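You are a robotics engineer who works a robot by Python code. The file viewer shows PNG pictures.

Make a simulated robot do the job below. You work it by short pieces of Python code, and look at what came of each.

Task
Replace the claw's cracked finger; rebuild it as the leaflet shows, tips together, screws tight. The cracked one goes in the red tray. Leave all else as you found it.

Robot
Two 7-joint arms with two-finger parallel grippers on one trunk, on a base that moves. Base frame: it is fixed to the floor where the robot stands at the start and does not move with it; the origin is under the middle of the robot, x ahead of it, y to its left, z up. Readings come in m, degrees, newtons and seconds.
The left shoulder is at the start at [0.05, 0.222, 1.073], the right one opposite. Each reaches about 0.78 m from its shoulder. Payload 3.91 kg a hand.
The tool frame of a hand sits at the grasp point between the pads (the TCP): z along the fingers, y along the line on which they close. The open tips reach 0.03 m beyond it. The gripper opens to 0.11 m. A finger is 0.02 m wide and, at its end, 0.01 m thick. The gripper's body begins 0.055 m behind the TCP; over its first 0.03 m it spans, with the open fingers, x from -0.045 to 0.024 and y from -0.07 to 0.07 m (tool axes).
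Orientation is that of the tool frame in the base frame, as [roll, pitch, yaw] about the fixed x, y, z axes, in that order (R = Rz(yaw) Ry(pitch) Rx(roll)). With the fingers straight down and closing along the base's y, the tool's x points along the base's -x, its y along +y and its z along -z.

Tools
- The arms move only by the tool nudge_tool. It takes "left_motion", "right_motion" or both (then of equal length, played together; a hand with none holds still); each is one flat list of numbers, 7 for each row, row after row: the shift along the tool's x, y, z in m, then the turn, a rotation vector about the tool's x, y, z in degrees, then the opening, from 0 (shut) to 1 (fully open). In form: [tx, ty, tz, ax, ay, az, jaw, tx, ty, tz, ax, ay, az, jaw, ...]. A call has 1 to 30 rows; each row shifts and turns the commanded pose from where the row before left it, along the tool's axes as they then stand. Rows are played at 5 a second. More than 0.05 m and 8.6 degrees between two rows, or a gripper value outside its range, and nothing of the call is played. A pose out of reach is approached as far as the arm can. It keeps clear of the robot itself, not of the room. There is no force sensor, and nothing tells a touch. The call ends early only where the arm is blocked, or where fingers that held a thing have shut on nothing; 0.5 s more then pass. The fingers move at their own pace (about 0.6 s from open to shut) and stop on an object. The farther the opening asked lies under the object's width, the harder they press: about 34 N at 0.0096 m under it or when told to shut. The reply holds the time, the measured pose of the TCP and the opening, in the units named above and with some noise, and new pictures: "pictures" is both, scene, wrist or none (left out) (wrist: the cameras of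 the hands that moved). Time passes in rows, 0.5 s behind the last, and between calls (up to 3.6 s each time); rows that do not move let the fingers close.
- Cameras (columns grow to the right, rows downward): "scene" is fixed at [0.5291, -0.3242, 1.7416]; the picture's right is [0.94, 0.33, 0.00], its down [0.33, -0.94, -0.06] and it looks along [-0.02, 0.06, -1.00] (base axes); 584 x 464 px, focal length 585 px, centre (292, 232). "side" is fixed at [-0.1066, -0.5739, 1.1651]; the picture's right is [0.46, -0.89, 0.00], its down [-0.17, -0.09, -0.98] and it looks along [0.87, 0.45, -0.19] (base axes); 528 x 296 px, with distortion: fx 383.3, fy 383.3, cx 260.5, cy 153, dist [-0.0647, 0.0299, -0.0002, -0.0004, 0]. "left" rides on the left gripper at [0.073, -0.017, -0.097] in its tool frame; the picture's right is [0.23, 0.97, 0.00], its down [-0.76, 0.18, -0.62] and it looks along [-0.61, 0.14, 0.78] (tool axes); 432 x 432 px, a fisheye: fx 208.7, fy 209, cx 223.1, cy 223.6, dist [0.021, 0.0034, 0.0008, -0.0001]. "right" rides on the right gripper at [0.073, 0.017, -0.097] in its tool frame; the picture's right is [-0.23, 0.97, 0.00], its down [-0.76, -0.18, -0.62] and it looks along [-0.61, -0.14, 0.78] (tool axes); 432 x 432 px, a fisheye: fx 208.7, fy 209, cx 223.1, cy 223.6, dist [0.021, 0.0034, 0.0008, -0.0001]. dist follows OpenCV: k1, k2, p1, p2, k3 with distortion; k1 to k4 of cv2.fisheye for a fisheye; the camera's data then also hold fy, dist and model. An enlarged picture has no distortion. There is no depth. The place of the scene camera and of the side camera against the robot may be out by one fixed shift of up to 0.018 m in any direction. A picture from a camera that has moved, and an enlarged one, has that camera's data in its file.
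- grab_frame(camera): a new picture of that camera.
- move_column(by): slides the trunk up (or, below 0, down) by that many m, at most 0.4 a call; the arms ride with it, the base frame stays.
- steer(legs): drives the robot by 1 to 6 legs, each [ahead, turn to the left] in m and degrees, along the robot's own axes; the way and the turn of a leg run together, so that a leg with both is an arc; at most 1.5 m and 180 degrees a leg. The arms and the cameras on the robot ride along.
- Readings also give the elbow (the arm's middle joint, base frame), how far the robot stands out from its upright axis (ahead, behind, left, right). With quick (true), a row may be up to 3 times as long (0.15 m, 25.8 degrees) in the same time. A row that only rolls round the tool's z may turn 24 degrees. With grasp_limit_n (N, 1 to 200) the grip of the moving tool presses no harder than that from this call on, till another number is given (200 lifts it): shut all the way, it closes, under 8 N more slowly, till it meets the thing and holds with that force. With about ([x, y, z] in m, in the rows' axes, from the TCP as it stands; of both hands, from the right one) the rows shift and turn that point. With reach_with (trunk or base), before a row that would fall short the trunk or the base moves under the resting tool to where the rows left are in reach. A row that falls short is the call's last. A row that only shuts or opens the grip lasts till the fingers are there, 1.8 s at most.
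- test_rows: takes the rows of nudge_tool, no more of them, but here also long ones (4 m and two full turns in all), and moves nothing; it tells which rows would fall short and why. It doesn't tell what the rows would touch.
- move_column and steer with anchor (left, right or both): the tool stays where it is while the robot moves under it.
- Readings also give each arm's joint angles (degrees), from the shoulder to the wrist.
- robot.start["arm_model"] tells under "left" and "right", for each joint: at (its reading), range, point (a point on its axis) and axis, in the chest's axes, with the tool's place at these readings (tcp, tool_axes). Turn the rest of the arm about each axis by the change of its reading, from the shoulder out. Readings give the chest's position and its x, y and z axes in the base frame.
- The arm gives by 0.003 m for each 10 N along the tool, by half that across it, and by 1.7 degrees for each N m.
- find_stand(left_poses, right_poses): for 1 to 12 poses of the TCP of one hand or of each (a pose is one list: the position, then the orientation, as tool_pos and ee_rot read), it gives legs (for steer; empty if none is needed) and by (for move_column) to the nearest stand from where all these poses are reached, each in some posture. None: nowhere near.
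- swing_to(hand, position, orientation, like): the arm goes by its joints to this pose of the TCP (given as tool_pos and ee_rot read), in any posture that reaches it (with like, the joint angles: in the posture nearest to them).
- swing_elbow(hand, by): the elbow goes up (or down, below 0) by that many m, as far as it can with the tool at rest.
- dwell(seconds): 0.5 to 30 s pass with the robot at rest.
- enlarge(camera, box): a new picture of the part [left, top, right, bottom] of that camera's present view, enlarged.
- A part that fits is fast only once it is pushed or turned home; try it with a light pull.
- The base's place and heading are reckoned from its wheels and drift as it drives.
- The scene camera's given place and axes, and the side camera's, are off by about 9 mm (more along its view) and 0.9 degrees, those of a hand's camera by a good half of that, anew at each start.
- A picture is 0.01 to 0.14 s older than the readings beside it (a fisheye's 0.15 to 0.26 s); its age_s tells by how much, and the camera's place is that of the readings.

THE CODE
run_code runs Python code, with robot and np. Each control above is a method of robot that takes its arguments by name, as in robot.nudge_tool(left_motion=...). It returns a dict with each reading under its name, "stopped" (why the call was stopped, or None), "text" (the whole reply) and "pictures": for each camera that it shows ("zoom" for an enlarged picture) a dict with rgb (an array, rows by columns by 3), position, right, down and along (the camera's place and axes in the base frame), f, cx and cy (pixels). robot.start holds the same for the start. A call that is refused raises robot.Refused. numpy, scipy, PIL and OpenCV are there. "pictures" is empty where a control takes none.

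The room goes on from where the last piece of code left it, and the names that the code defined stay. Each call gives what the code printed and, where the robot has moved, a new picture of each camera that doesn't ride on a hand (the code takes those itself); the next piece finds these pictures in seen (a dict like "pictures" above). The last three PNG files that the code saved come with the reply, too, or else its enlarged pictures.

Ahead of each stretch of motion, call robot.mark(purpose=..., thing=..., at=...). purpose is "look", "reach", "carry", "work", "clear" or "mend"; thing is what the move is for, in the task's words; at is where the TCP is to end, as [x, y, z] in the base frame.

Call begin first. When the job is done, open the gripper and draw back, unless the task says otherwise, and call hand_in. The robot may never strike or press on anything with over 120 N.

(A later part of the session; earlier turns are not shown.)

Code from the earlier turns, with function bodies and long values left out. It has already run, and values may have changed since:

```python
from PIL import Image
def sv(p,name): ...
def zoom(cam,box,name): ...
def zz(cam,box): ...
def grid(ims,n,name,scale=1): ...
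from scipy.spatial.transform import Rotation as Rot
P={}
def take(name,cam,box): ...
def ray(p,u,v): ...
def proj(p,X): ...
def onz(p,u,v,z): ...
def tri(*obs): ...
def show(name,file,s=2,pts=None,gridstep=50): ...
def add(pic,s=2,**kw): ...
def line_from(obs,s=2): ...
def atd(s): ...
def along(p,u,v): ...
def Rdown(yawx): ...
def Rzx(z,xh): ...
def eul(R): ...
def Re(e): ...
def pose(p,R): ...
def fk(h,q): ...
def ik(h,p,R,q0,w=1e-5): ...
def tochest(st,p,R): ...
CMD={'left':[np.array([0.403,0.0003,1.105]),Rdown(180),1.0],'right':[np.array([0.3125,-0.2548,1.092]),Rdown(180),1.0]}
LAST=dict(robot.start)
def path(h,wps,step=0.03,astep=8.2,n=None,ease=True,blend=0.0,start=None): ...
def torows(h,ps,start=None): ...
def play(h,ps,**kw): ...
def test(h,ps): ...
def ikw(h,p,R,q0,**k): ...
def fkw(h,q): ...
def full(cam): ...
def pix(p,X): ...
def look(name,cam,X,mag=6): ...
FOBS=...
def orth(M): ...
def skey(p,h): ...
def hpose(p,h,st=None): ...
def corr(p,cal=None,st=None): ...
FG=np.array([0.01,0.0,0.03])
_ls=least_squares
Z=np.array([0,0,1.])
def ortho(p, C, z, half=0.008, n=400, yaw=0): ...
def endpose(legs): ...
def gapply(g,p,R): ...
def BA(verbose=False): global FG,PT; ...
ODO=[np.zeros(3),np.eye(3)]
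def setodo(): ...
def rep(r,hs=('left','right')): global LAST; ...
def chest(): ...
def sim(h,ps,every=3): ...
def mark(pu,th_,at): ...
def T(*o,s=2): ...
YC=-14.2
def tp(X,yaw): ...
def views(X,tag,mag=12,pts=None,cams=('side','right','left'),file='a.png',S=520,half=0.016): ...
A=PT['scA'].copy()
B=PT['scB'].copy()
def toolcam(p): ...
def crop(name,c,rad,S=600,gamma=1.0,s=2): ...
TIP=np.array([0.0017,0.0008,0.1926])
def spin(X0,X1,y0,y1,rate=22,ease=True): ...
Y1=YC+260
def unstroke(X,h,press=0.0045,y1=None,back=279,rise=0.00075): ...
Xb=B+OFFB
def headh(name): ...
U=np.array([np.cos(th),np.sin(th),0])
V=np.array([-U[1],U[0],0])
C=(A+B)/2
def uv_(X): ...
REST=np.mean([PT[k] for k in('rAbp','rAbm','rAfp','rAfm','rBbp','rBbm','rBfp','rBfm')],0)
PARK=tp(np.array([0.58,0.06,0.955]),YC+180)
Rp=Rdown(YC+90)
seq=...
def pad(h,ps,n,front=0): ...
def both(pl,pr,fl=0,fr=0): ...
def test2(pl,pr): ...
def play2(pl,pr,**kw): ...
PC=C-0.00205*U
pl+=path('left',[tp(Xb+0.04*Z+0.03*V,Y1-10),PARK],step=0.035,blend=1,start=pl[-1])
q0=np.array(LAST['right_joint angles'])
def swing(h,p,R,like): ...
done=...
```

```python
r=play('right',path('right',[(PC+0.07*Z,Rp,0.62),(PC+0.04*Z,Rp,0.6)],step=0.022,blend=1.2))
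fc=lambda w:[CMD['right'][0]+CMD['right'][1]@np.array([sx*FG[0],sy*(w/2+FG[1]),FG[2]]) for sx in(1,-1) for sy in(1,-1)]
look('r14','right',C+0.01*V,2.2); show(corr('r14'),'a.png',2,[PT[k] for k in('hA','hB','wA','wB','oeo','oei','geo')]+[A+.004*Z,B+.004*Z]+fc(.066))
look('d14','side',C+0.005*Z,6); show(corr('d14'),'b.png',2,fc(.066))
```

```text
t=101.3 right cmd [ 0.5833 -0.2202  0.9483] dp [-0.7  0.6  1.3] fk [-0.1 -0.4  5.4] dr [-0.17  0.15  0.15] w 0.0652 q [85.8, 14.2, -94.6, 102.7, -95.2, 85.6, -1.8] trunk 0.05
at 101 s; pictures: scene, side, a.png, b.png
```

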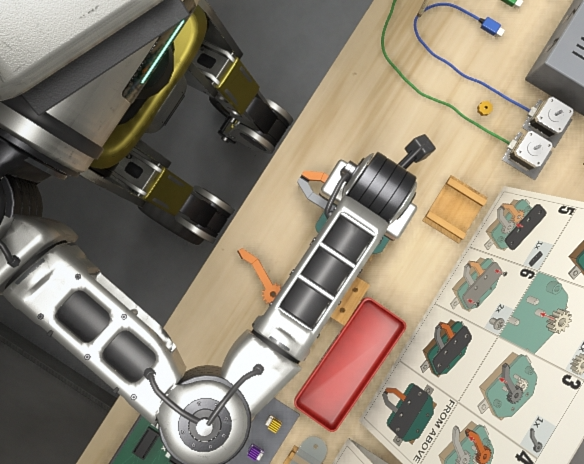

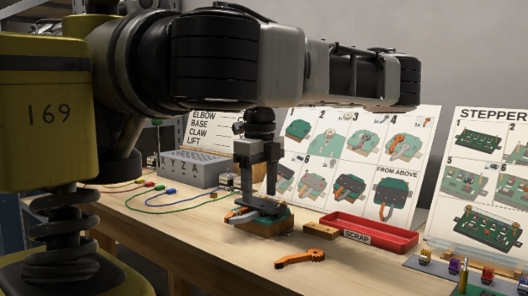

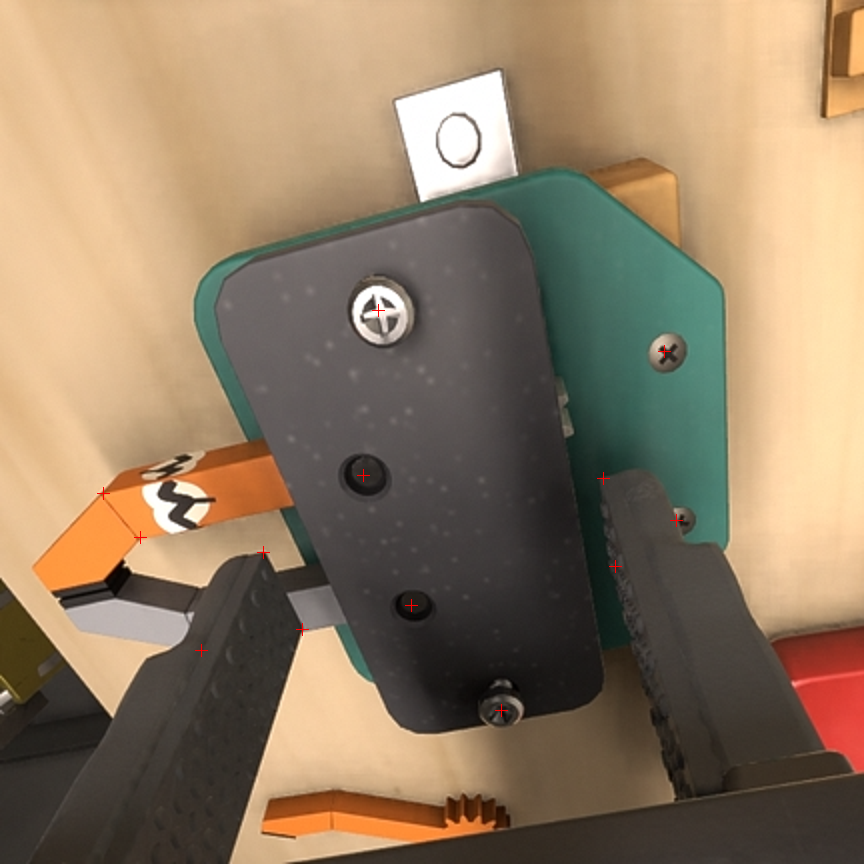

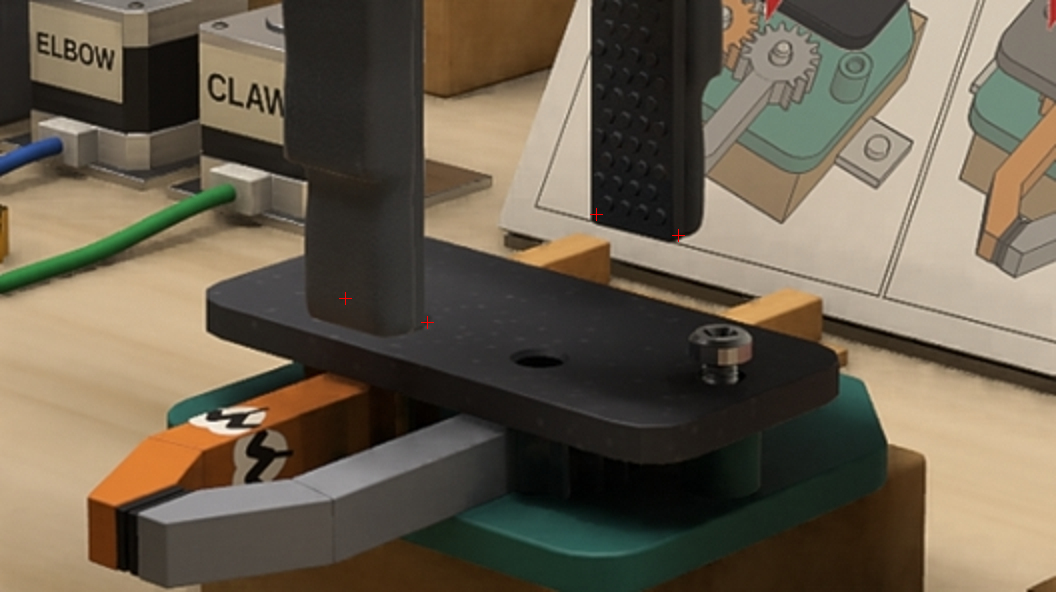

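```python
add('r14',hA=(365,476),hB=(413,605),wA=(668,353),oeo=(103,495),oei=(140,538),oto=(33,568))
for sx,sy,u,v in((1,1,592,219),(-1,1,674,241),(-1,-1,423,328)): FOBS.append(('d14','right',sx,sy,.0652,u/2,v/2))
GP=PC-0.0004*V; GP[2]=0.9325
r=play('right',path('right',[(GP,Rp,0.6)],n=3)+[(GP,Rp,0.0)],grasp_limit_n=30)
look('r15','right',C+0.01*V,2.2); look('d15','side',C+0.005*Z,6)
mark('carry','top plate',REST+0.031*Z)
r=play('right',[(GP+z*Z,Rp,0.0) for z in(0.0015,0.004,0.007,0.010,0.013,0.016)])
look('r16','right',C+0.01*V+0.016*Z,2.2); look('d16','side',C+0.005*Z,6)
grid([P['r15']['rgb'],P['r16']['rgb']],2,'a.png',1.7); grid([P['d15']['rgb'],P['d16']['rgb']],1,'b.png',2)
```

```text
t=102.7 right cmd [ 0.5832 -0.2206  0.9325] dp [0.8 0.5 0.5] fk [ 0.4 -0.9  5.7] dr [-0.07  0.12  0.15] w 0.0552 q [84.3, 14.2, -95.9, 102.1, -96.9, 84.2, -2.2] trunk 0.05 
t=104.4 right cmd [ 0.5832 -0.2206  0.9485] dp [ 1.1  0.6 -2.2] fk [0.7 0.1 3. ] dr [-0.53  0.34  0.25] w 0.0552 q [85.6, 13.9, -94.8, 102.2, -95.3, 85.7, -2.0] trunk 0.05
at 104 s; pictures: scene, side, a.png, b.png
```

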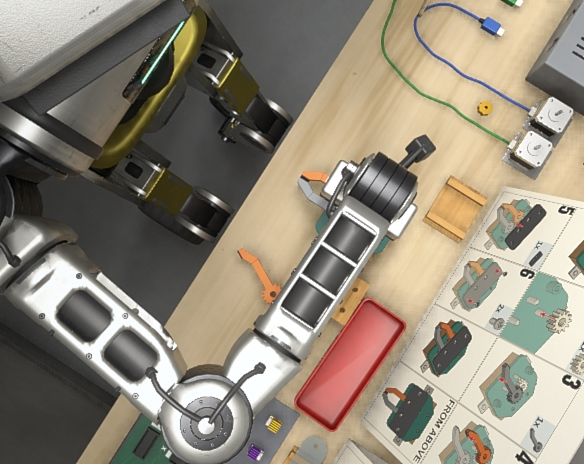

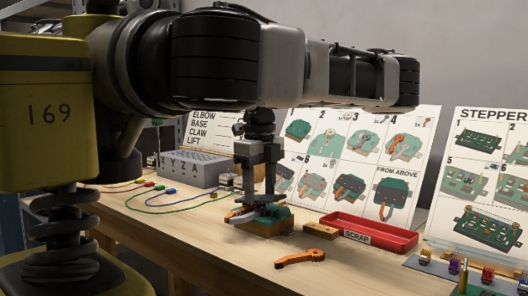

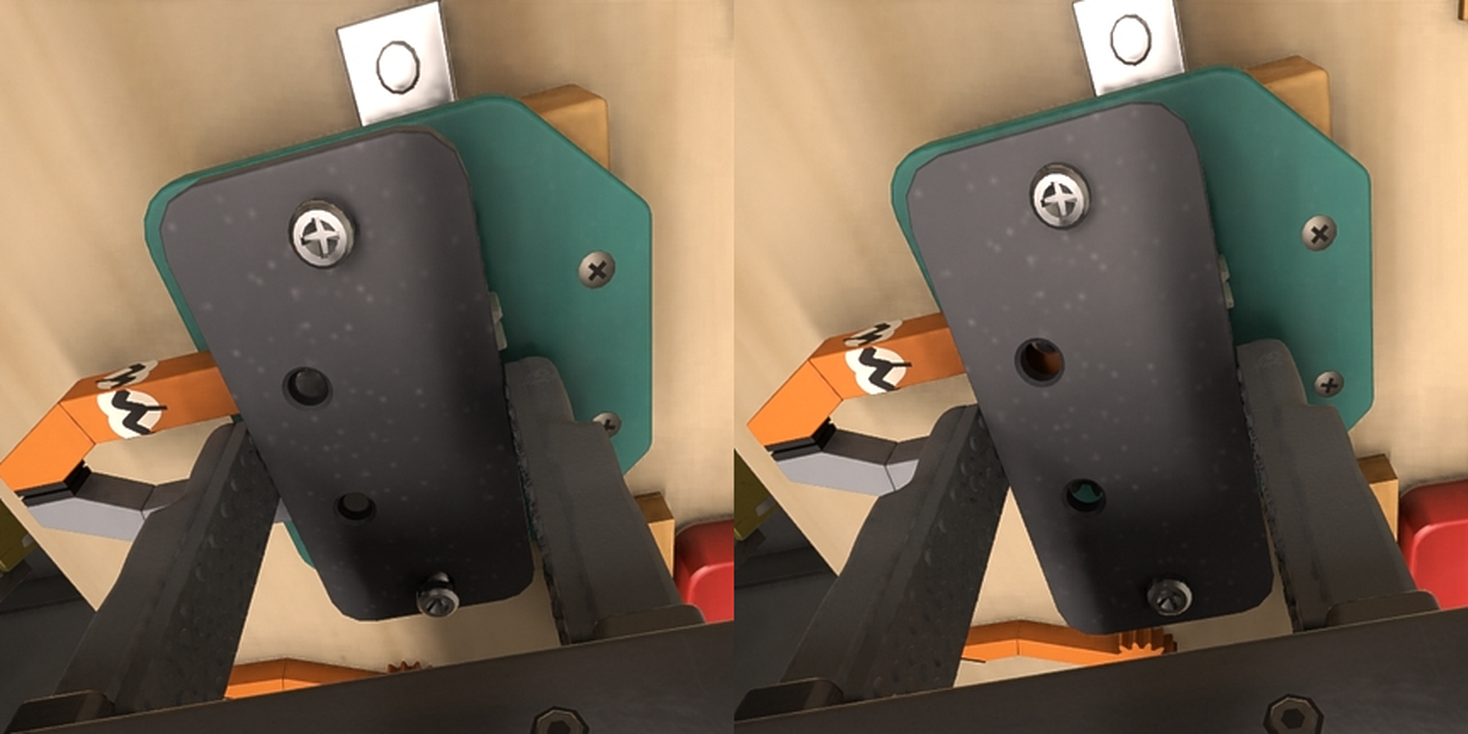

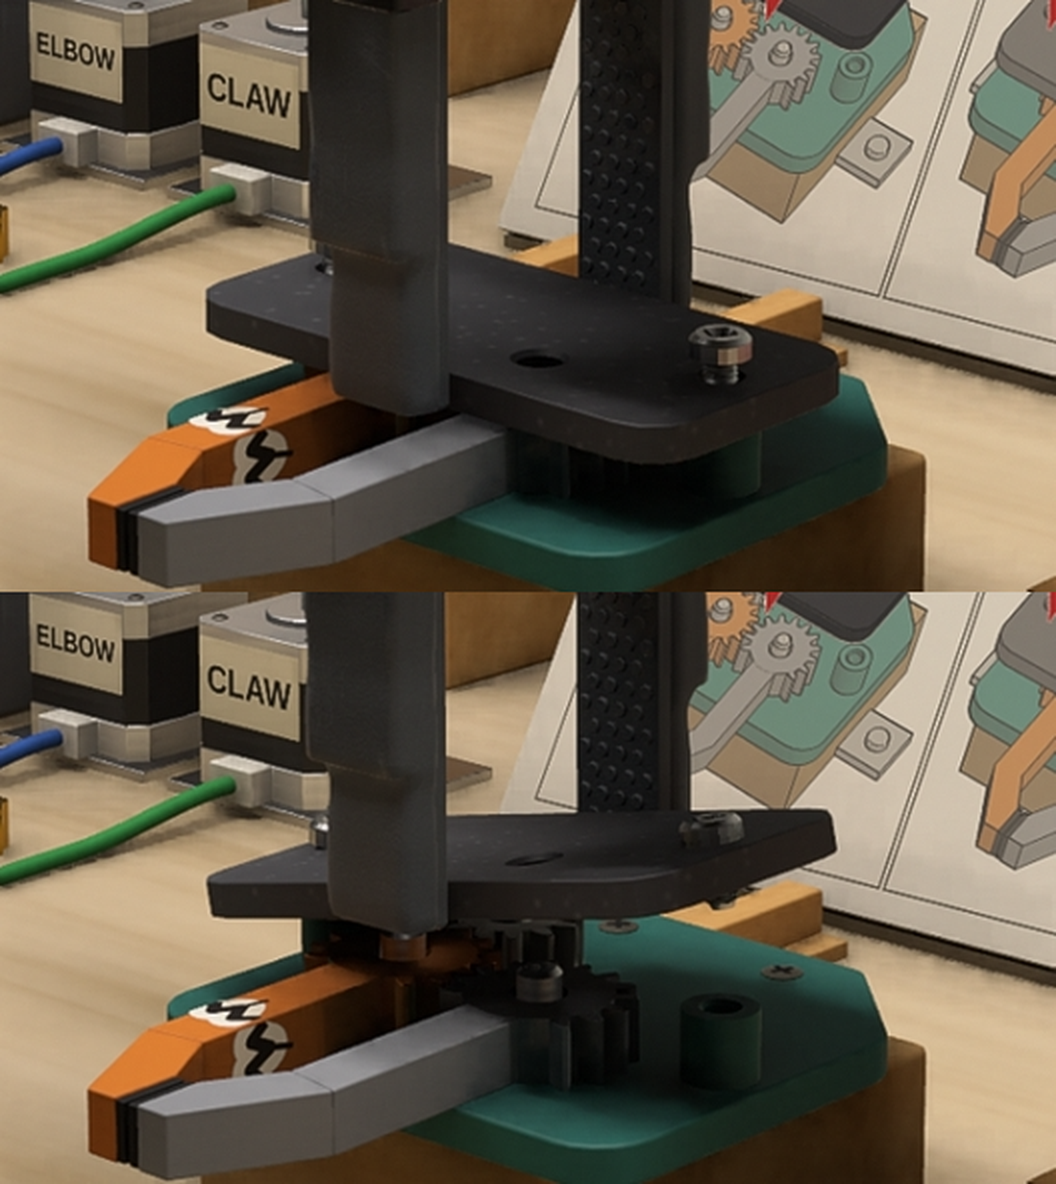

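```python
def resect(h,obs,apply=True,sp=0.003,sr=0.5,s=2,fobs=()):
    """obs: (pic, X, u, v) in pictures of hand h's camera at its present pose; corrects CMD"""
    c=CMD[h]
    def f(x):
        r=[]; cm=[c[0]+x[:3],Rot.from_rotvec(x[3:]).as_matrix()@c[1],c[2]]
        for pic,X,u,v in obs:
            p=dict(P[pic]); p['cmd']={h:cm}; r+=list((proj(corr(p,st={}),PT[X] if isinstance(X,str) else X)-(u/s,v/s))/0.7)
        for pic,Xt,u,v in fobs: r+=list((proj(corr(pic),cm[0]+cm[1]@np.array(Xt))-(u/s,v/s))/0.8)
        return np.r_[r,x[:3]/sp,x[3:]/np.radians(sr)]
    s_=_ls(f,np.zeros(6),method='lm'); x=s_.x; print(h,'off',x[:3]*1000,np.degrees(x[3:]),'rms',np.sqrt(np.mean(s_.fun**2)))
    if apply:
        CMD[h]=[c[0]+x[:3],Rot.from_rotvec(x[3:]).as_matrix()@c[1],c[2]]
        for pic in {o[0] for o in obs}: P[pic]['cmd']=dict(P[pic]['cmd'],**{h:list(CMD[h])})
    return x
look('l16','left',C+0.02*V,7); show(corr('l16'),'a.png',2)
look('d16b','side',A,12); Image.fromarray((255*(P['d16b']['rgb']/255.)**0.6).astype(np.uint8)).resize((1056,592),Image.BICUBIC).save('b.png')
```

```text
at 104 s; pictures: a.png, b.png
```

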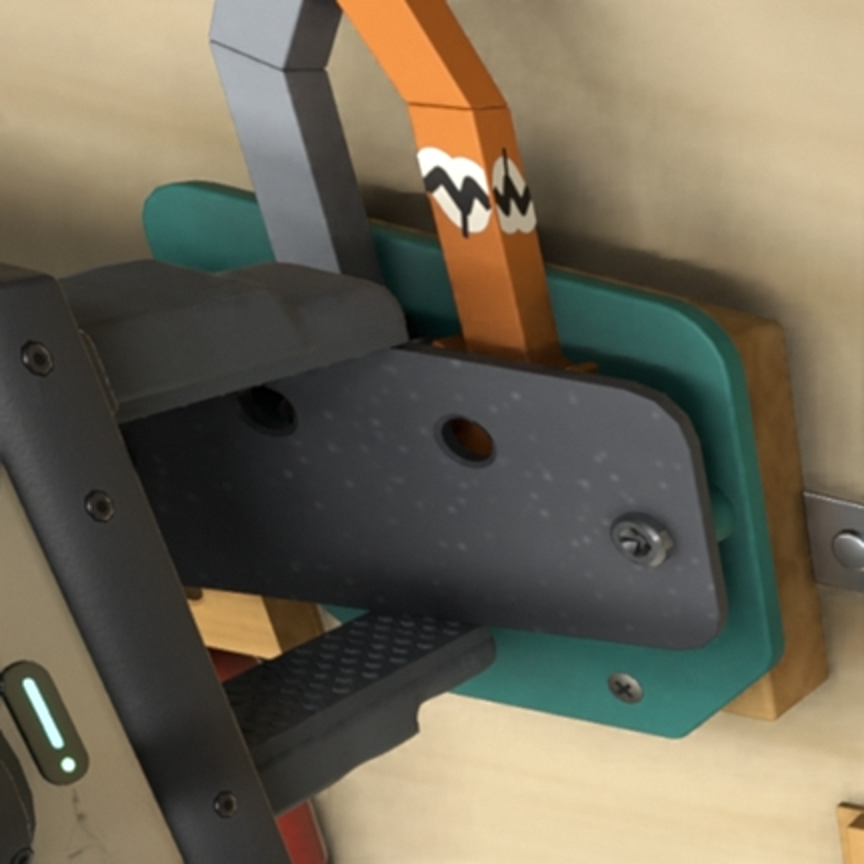

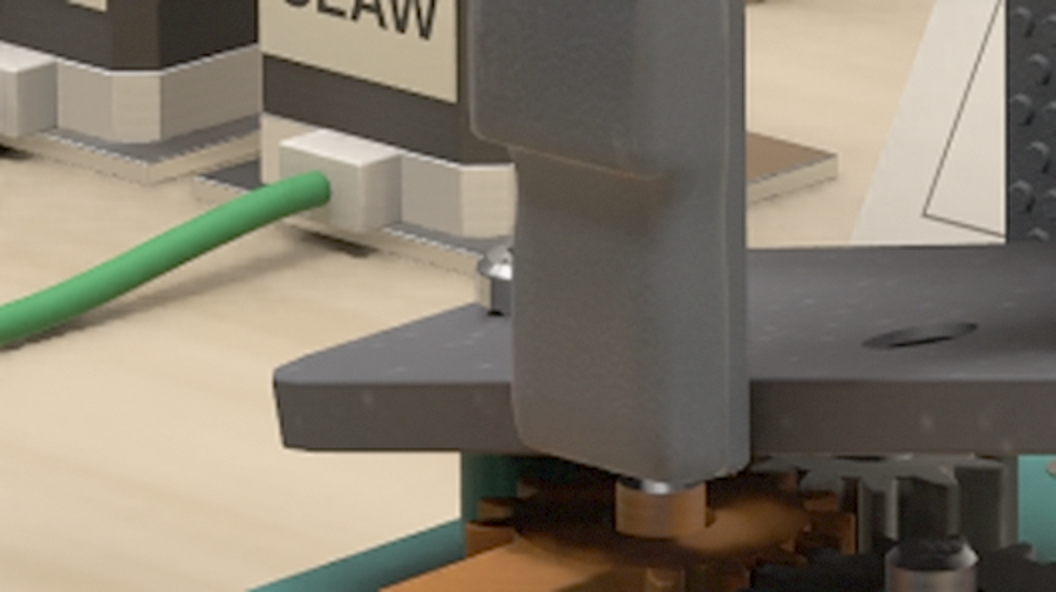

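```python
mark('mend','top plate',GP)
r=play('right',[(GP+z*Z,Rp,0.0) for z in(0.014,0.011,0.008,0.0055,0.004)])
look('r17','right',C+0.01*V+0.004*Z,2.2); look('d17','side',C+0.005*Z,6)
def gam(im,g=0.65): return (255*(im/255.)**g).astype(np.uint8)
grid([gam(P['r15']['rgb']),gam(P['r17']['rgb'])],2,'a.png',1.7); grid([gam(P['d15']['rgb']),gam(P['d17']['rgb'])],1,'b.png',2)
```

```text
t=105.7 right cmd [ 0.5832 -0.2206  0.9365] dp [1.2 0.8 3.4] fk [ 1.2 -0.2  7.8] dr [ 0.46 -0.22 -0.05] w 0.0552 q [84.7, 14.5, -95.2, 102.5, -96.5, 84.3, -2.1] trunk 0.05
at 106 s; pictures: scene, side, a.png, b.png
```

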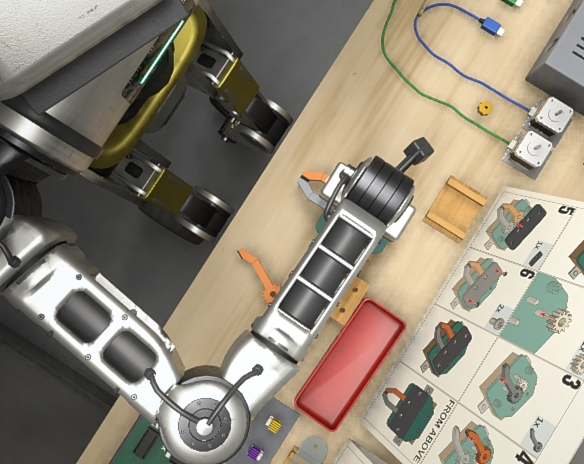

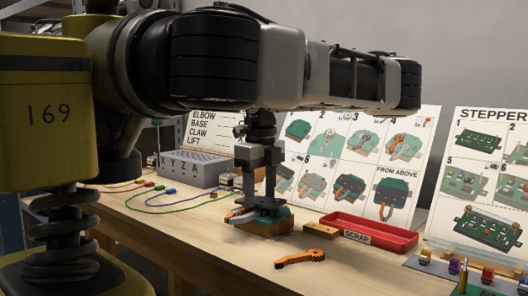

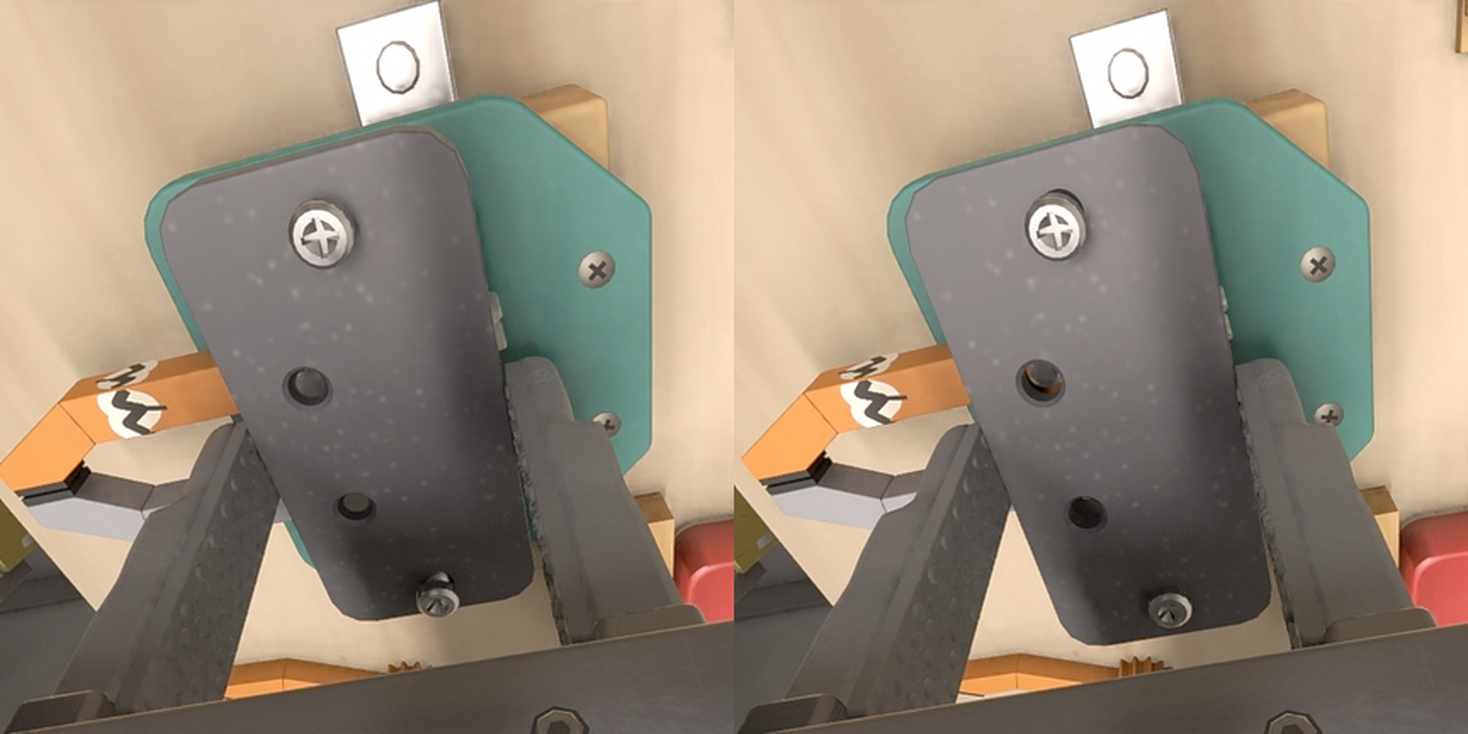

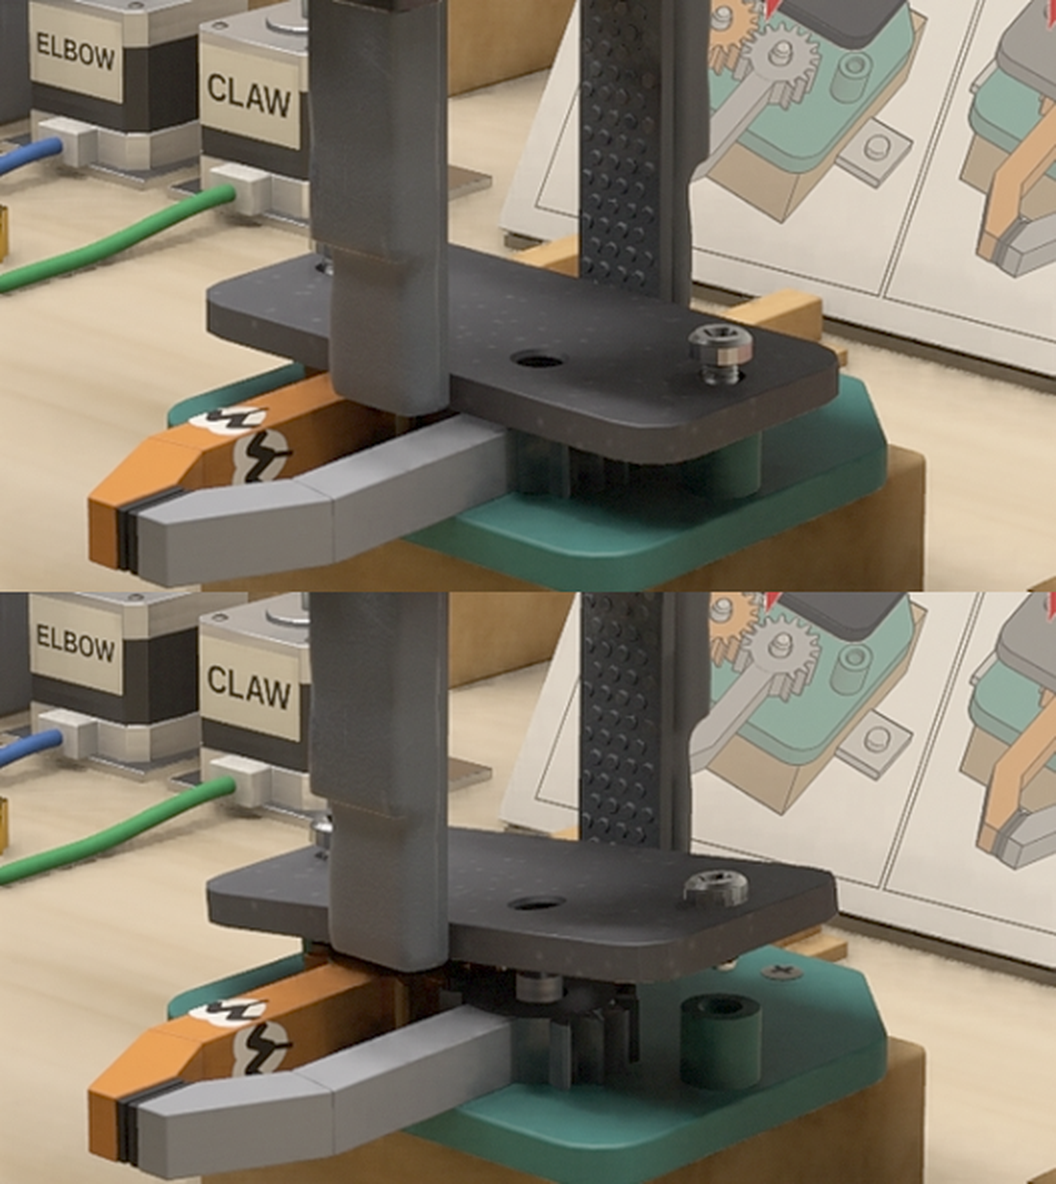

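```python
r=play('right',[(GP+z*Z,Rp,0.0) for z in(0.002,0.0,-0.0015)])
look('d18','side',C+0.005*Z,6)
r=play('right',[(GP-0.0005*Z,Rp,0.6),(GP,Rp,0.6)])
look('d19','side',C+0.005*Z,6); look('r19','right',C+0.01*V,2.2)
grid([gam(P['d18']['rgb']),gam(P['d19']['rgb'])],1,'b.png',2)
look('r19a','right',A+0.004*Z,8); look('l19','left',C-0.01*U,5)
grid([ortho('r19a',A,A[2]+0.004,yaw=YC,n=432),P['r19']['rgb']],2,'a.png',1.7); show('l19','c.png')
```

```text
t=106.8 right cmd [ 0.5832 -0.2206  0.931 ] dp [0.8 0.2 2.8] fk [ 0.5 -0.7  7.2] dr [ 0.36 -0.19  0.05] w 0.0552 q [84.1, 14.5, -95.7, 102.4, -97.2, 83.9, -2.2] trunk 0.05 
t=107.4 right cmd [ 0.5832 -0.2206  0.9325] dp [-0.2 -0.4  0.9] fk [ 0.5 -0.9  5.2] dr [ 0.1  -0.02  0.05] w 0.0664 q [84.1, 14.4, -95.8, 102.3, -97.2, 84.0, -2.1] trunk 0.05
at 107 s; pictures: scene, side, b.png, a.png, c.png
```

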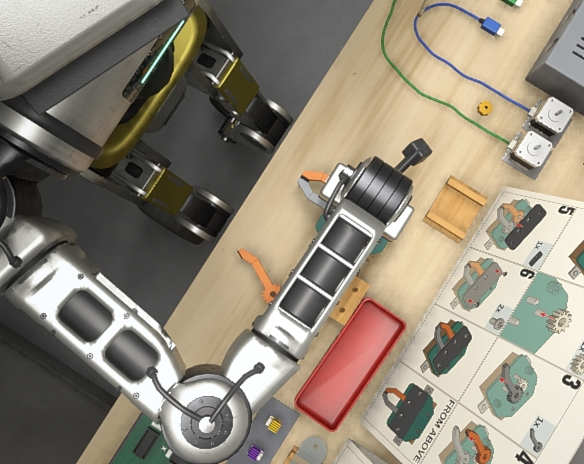

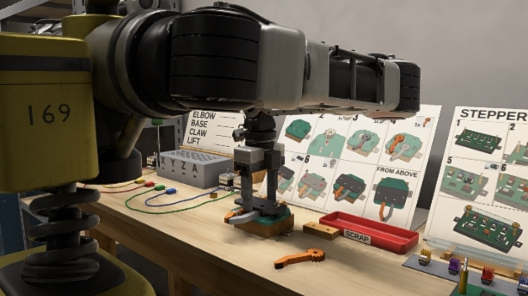

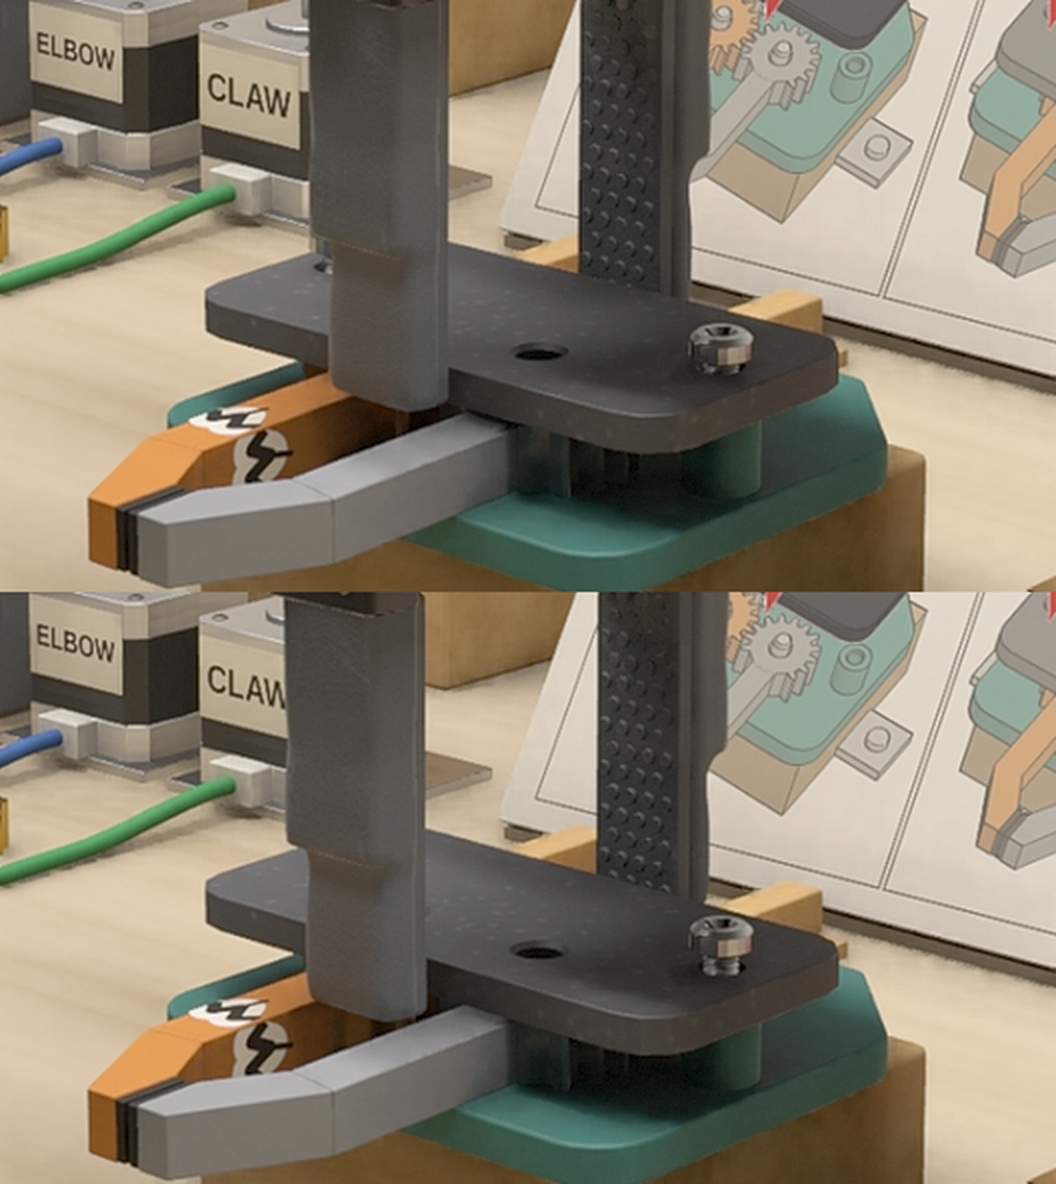

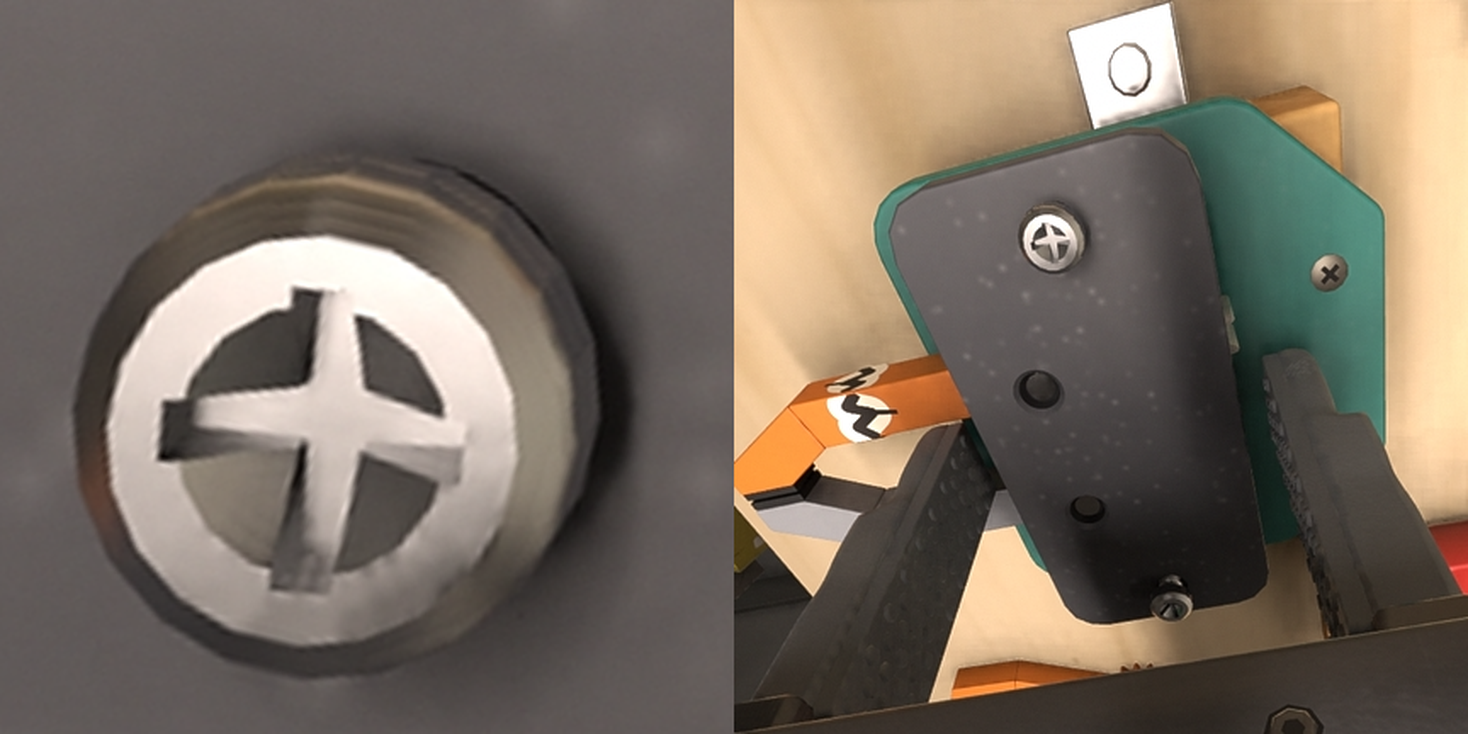

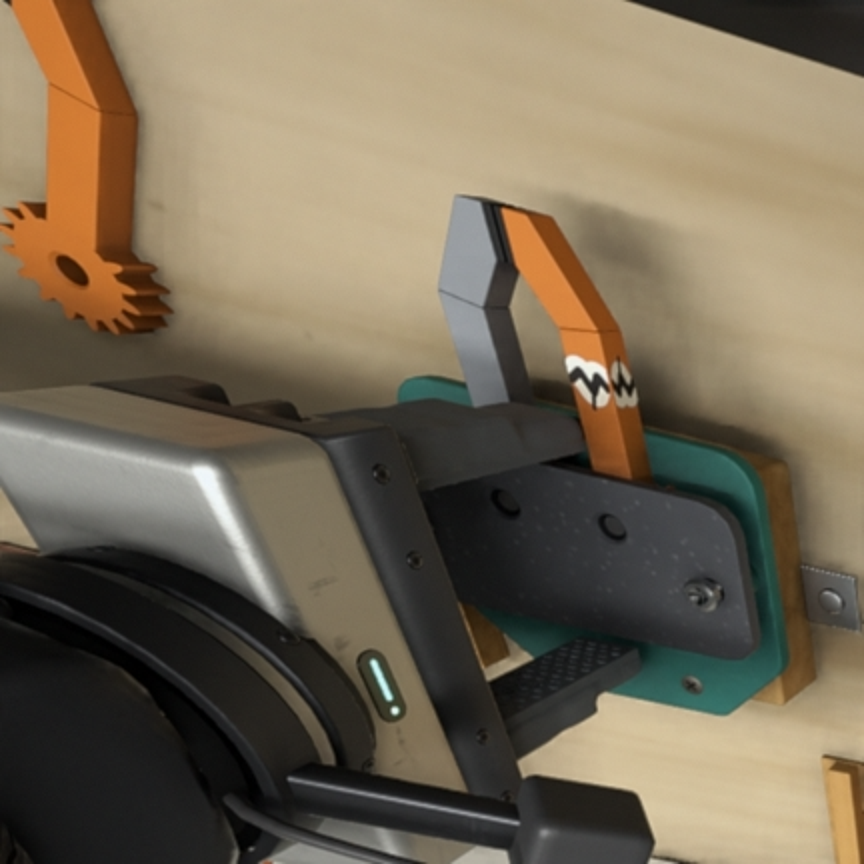

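```python
resect('left',[('l19',k,*uv) for k,uv in dict(oeo=(600,330),oei=(560,328),geo=(440,291),gei=(483,307),hA=(613,526),hB=(506,502),wA=(693,685),sh=(71,269),seo=(101,111),sei=(51,85),speck=(309,336)).items()],apply=False,sr=0.3)
# commanded pose of the left hand has drifted: take over what the last screw showed
CMD['left']=[CMD['left'][0]+np.array([0.0012,-0.0025,0.0015]),Rot.from_euler('z',0.6,degrees=True).as_matrix()@CMD['left'][1],0.0]
YE=YC-4.5+90-11
pl=path('left',[tp(A+0.03*Z+0.01*V,YE),tp(A+0.007*Z,YE)],step=0.03,blend=1)
ASIDE=GP+0.045*Z-0.19*V
pr=path('right',[(GP+0.035*Z,Rp,0.6),(ASIDE,Rp,0.6)],step=0.03,blend=0.5)
pl,pr=both(pl,pr,fl=1); tx=test2(pl,pr); print(len(pl),tx); print([uv_(p[0]) for p in pr[:5]])
if 'every' in tx:
    mark('mend','first screw',tp(A,YE)[0]); r=play2(pl,pr)
    im=views(A+0.004*Z,'v20',pts=[A+0.004*Z,A+0.007*Z],half=0.02,cams=('side','left'))
```

```text
left off [-1.2022 -4.2203  3.083 ] [-0.0887  0.187   0.7527] rms 0.8745231841331558
16 every row is in reach
[array([ -2.1,  -0.4, 948. ]), array([ -2.1, -10. , 967. ]), array([ -2. , -37.2, 969.4]), array([ -2. , -65.3, 970.9]), array([ -2.1, -93.4, 972.4])]
t=111.1 left cmd [ 0.5951 -0.1771  1.1115] dp [-3.3 -1.   2.7] fk [-3.1 -1.4  4.1] dr [0.05 0.09 0.35] w 0.0323 q [110.2, 26.1, -90.4, 108.1, 110.0, -92.4, -22.3] trunk 0.05 
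t=111.1 right cmd [ 0.5366 -0.4048  0.9775] dp [ 0.9 -1.2 -0.7] fk [ 0.7 -2.4  0.7] dr [0.   0.   0.05] w 0.0664 q [87.9, 51.8, -92.4, 120.7, -93.2, 87.1, -21.7] trunk 0.05
at 111 s; pictures: scene, side, a.png
```

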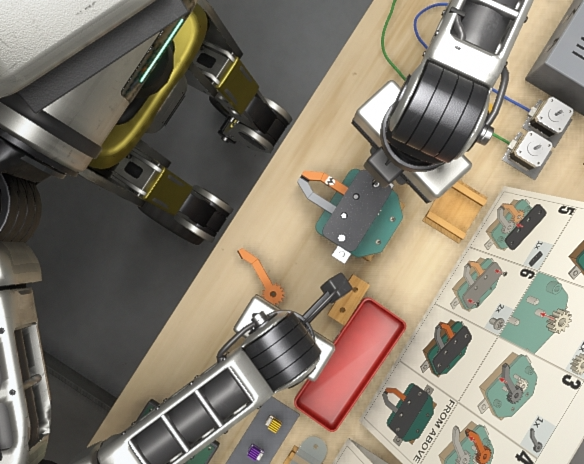

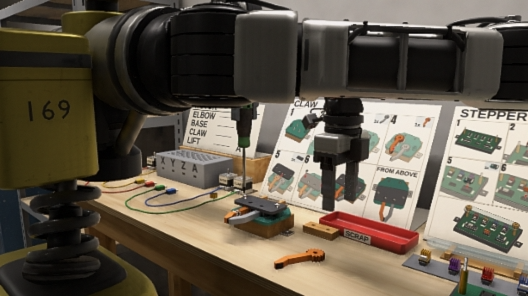

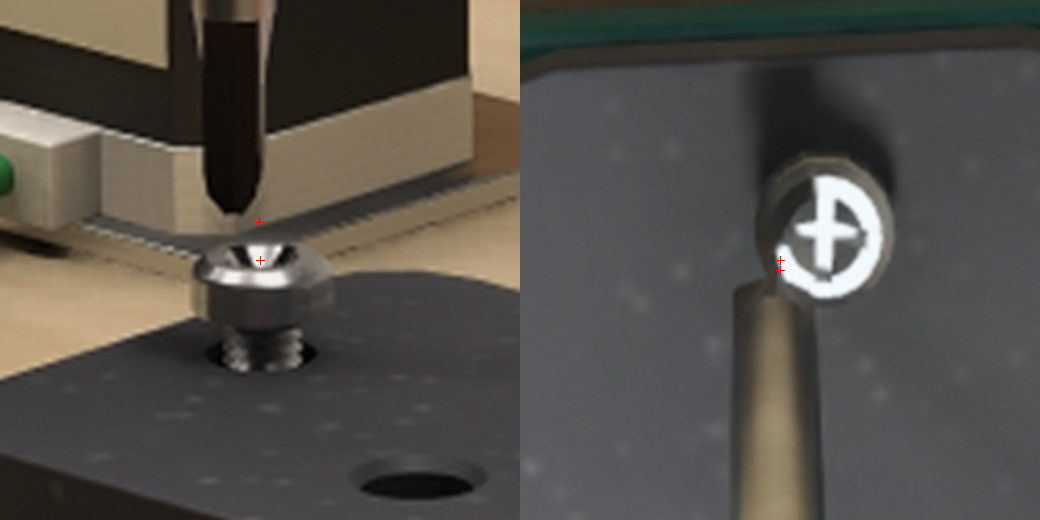

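```python
for n,u,v in(('v6_left',1295,247),('v7_left',1290,240),('v8_left',1306,243),('v12_left',1336,272)): print(n,onz(toolcam(n),u,v,TIP[2]-0.003))
TIPC=np.mean([onz(toolcam(n),u,v,TIP[2]-0.003) for n,u,v in(('v6_left',1295,247),('v7_left',1290,240),('v8_left',1306,243),('v12_left',1336,272))],0)
def tiperr(tag,head_l,head_s,tip_s,S):
    """tip minus head top (world), from the left camera (head centre) and the side camera (head centre, tip)"""
    R=CMD['left'][1]; q=corr(tag+'_side'); tc=toolcam(tag+'_left')
    def f(e): return np.r_[proj(tc,np.array([TIPC[0],TIPC[1],TIP[2]])-R.T@e)-head_l,proj(q,S+e)-proj(q,S)-(np.array(tip_s)-head_s)]
    s=_ls(f,np.zeros(3),method='lm'); cm=CMD['left'][0]+R@TIP-S; print('tip-head',s.x*1000,'res',s.fun,'commanded',cm*1000); return cm-s.x
OA=tiperr('v20',(826,236),(263,257),(234,216),A+0.004*Z); print(OA*1000)
```

```text
v6_left [0.0023 0.0005 0.1896]
v7_left [0.0022 0.0006 0.1896]
v8_left [0.0022 0.0006 0.1896]
v12_left [0.0015 0.0004 0.1896]
tip-head [-3.9229  0.1994  4.3275] res [ 0.6779  0.5337  0.8761 -0.1644] commanded [ 0. -0.  3.]
[ 3.9229 -0.1994 -1.3275]
at 111 s; pictures: none, as the robot has not moved
```

```python
Xa=A+OA+0.004*Z
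ps=[tp(Xa+0.002*Z,YE),tp(Xa-0.0005*Z,YE),tp(Xa-0.0035*Z,YE),tp(Xa-0.0043*Z,YE+3)]+spin(Xa-0.0043*Z,Xa-0.004*Z,YE+3,YE+165,rate=22)
r=play('left',ps)
im=views(A,'v21',pts=[A],cams=('side','left')); print(headh('v21_side'))
```

```text
t=114.1 left cmd [ 0.6023 -0.1756  1.1032] dp [-3.6 -0.   4.5] fk [-3.7 -1.7  4.8] dr [ 0.07 -0.07  0.15] w 0.0323 q [126.9, 23.3, -111.1, 107.7, 121.3, -76.7, 134.5] trunk 0.05 
(4.08, 4.3)
at 114 s; pictures: scene, side, a.png
```

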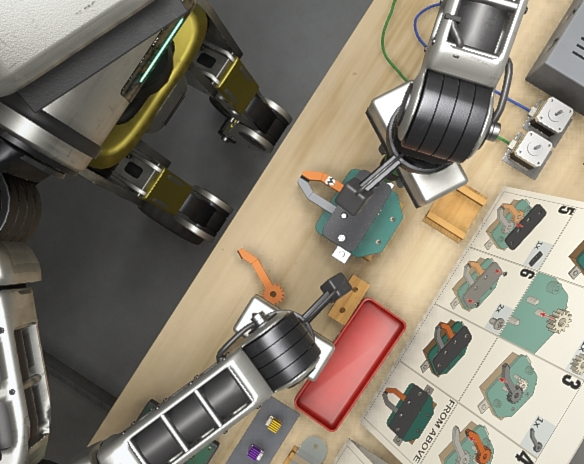

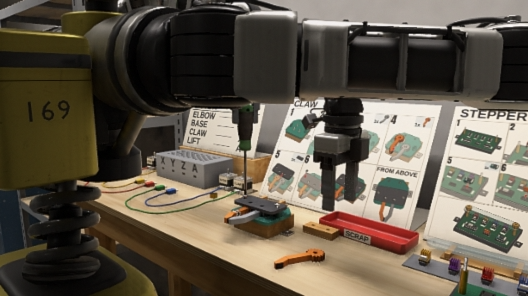

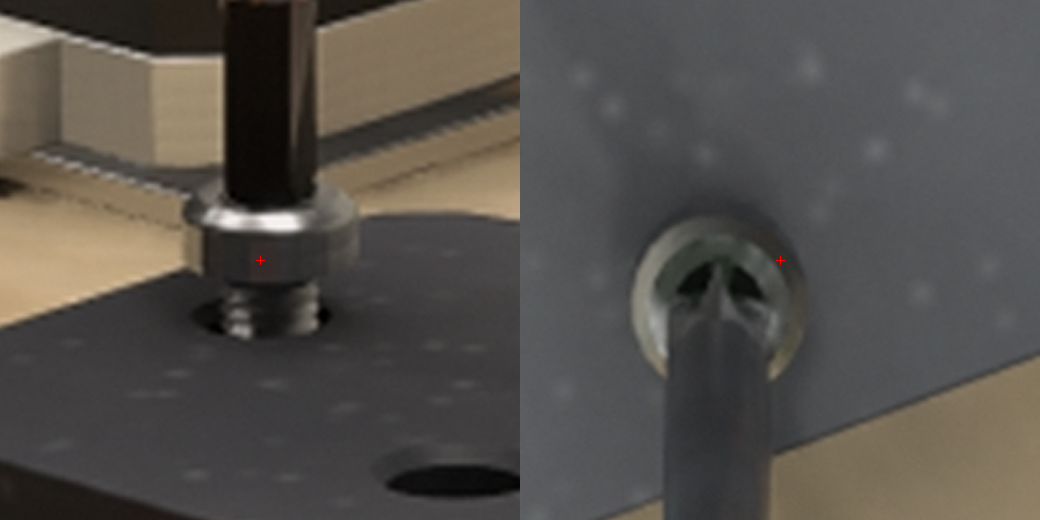

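```python
YL=YE+165
pl=[tp(Xa+0.003*Z,YL-2),tp(Xa+0.018*Z,YL-2)]; pl+=path('left',[tp(Xa+0.035*Z+0.03*V,YL-10),PARK],step=0.035,blend=1,start=pl[-1])
pr=path('right',[(GP+0.035*Z,Rp,0.6),(GP+0.012*Z,Rp,0.6)],step=0.028,blend=0.5)+[(GP+0.004*Z,Rp,0.6),(GP,Rp,0.6)]
pl,pr=both(pl,pr,fr=3); tx=test2(pl,pr); print(len(pl),tx,[uv_(p[0]) for p in pr[-6:]])
if 'every' in tx:
    mark('reach','top plate',GP); r=play2(pl,pr)
    look('r22','right',C+0.01*V,2.2); look('d22','side',C+0.005*Z,6)
    show(corr('r22'),'a.png',2,[PT[k] for k in('hA','hB','wA','wB','oeo','oei')]); show(corr('d22'),'b.png',2,fc(.066))
```

```text
14 every row is in reach [array([ -2.1, -42.7, 969.7]), array([ -2.1, -16. , 968.3]), array([ -2.1,  -0.5, 956.4]), array([ -2.1,  -0.4, 944.5]), array([ -2.1,  -0.4, 936.5]), array([ -2.1,  -0.4, 932.5])]
t=117.2 left cmd [0.5815 0.0588 1.1476] dp [-4.6 -0.3  1.7] fk [-3.7 -1.8  3.7] dr [ 0.17 -0.15  0.15] w 0.0323 q [132.1, 73.2, -101.4, 128.8, 117.9, -104.8, 58.8] trunk 0.05 
t=117.2 right cmd [ 0.5832 -0.2206  0.9325] dp [ 1.8  0.3 -1. ] fk [ 0.5 -0.5  1.6] dr [ 0.1  -0.02  0.05] w 0.0664 q [83.2, 14.3, -95.5, 102.0, -97.9, 84.3, -2.3] trunk 0.05
at 117 s; pictures: scene, side, a.png, b.png
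```

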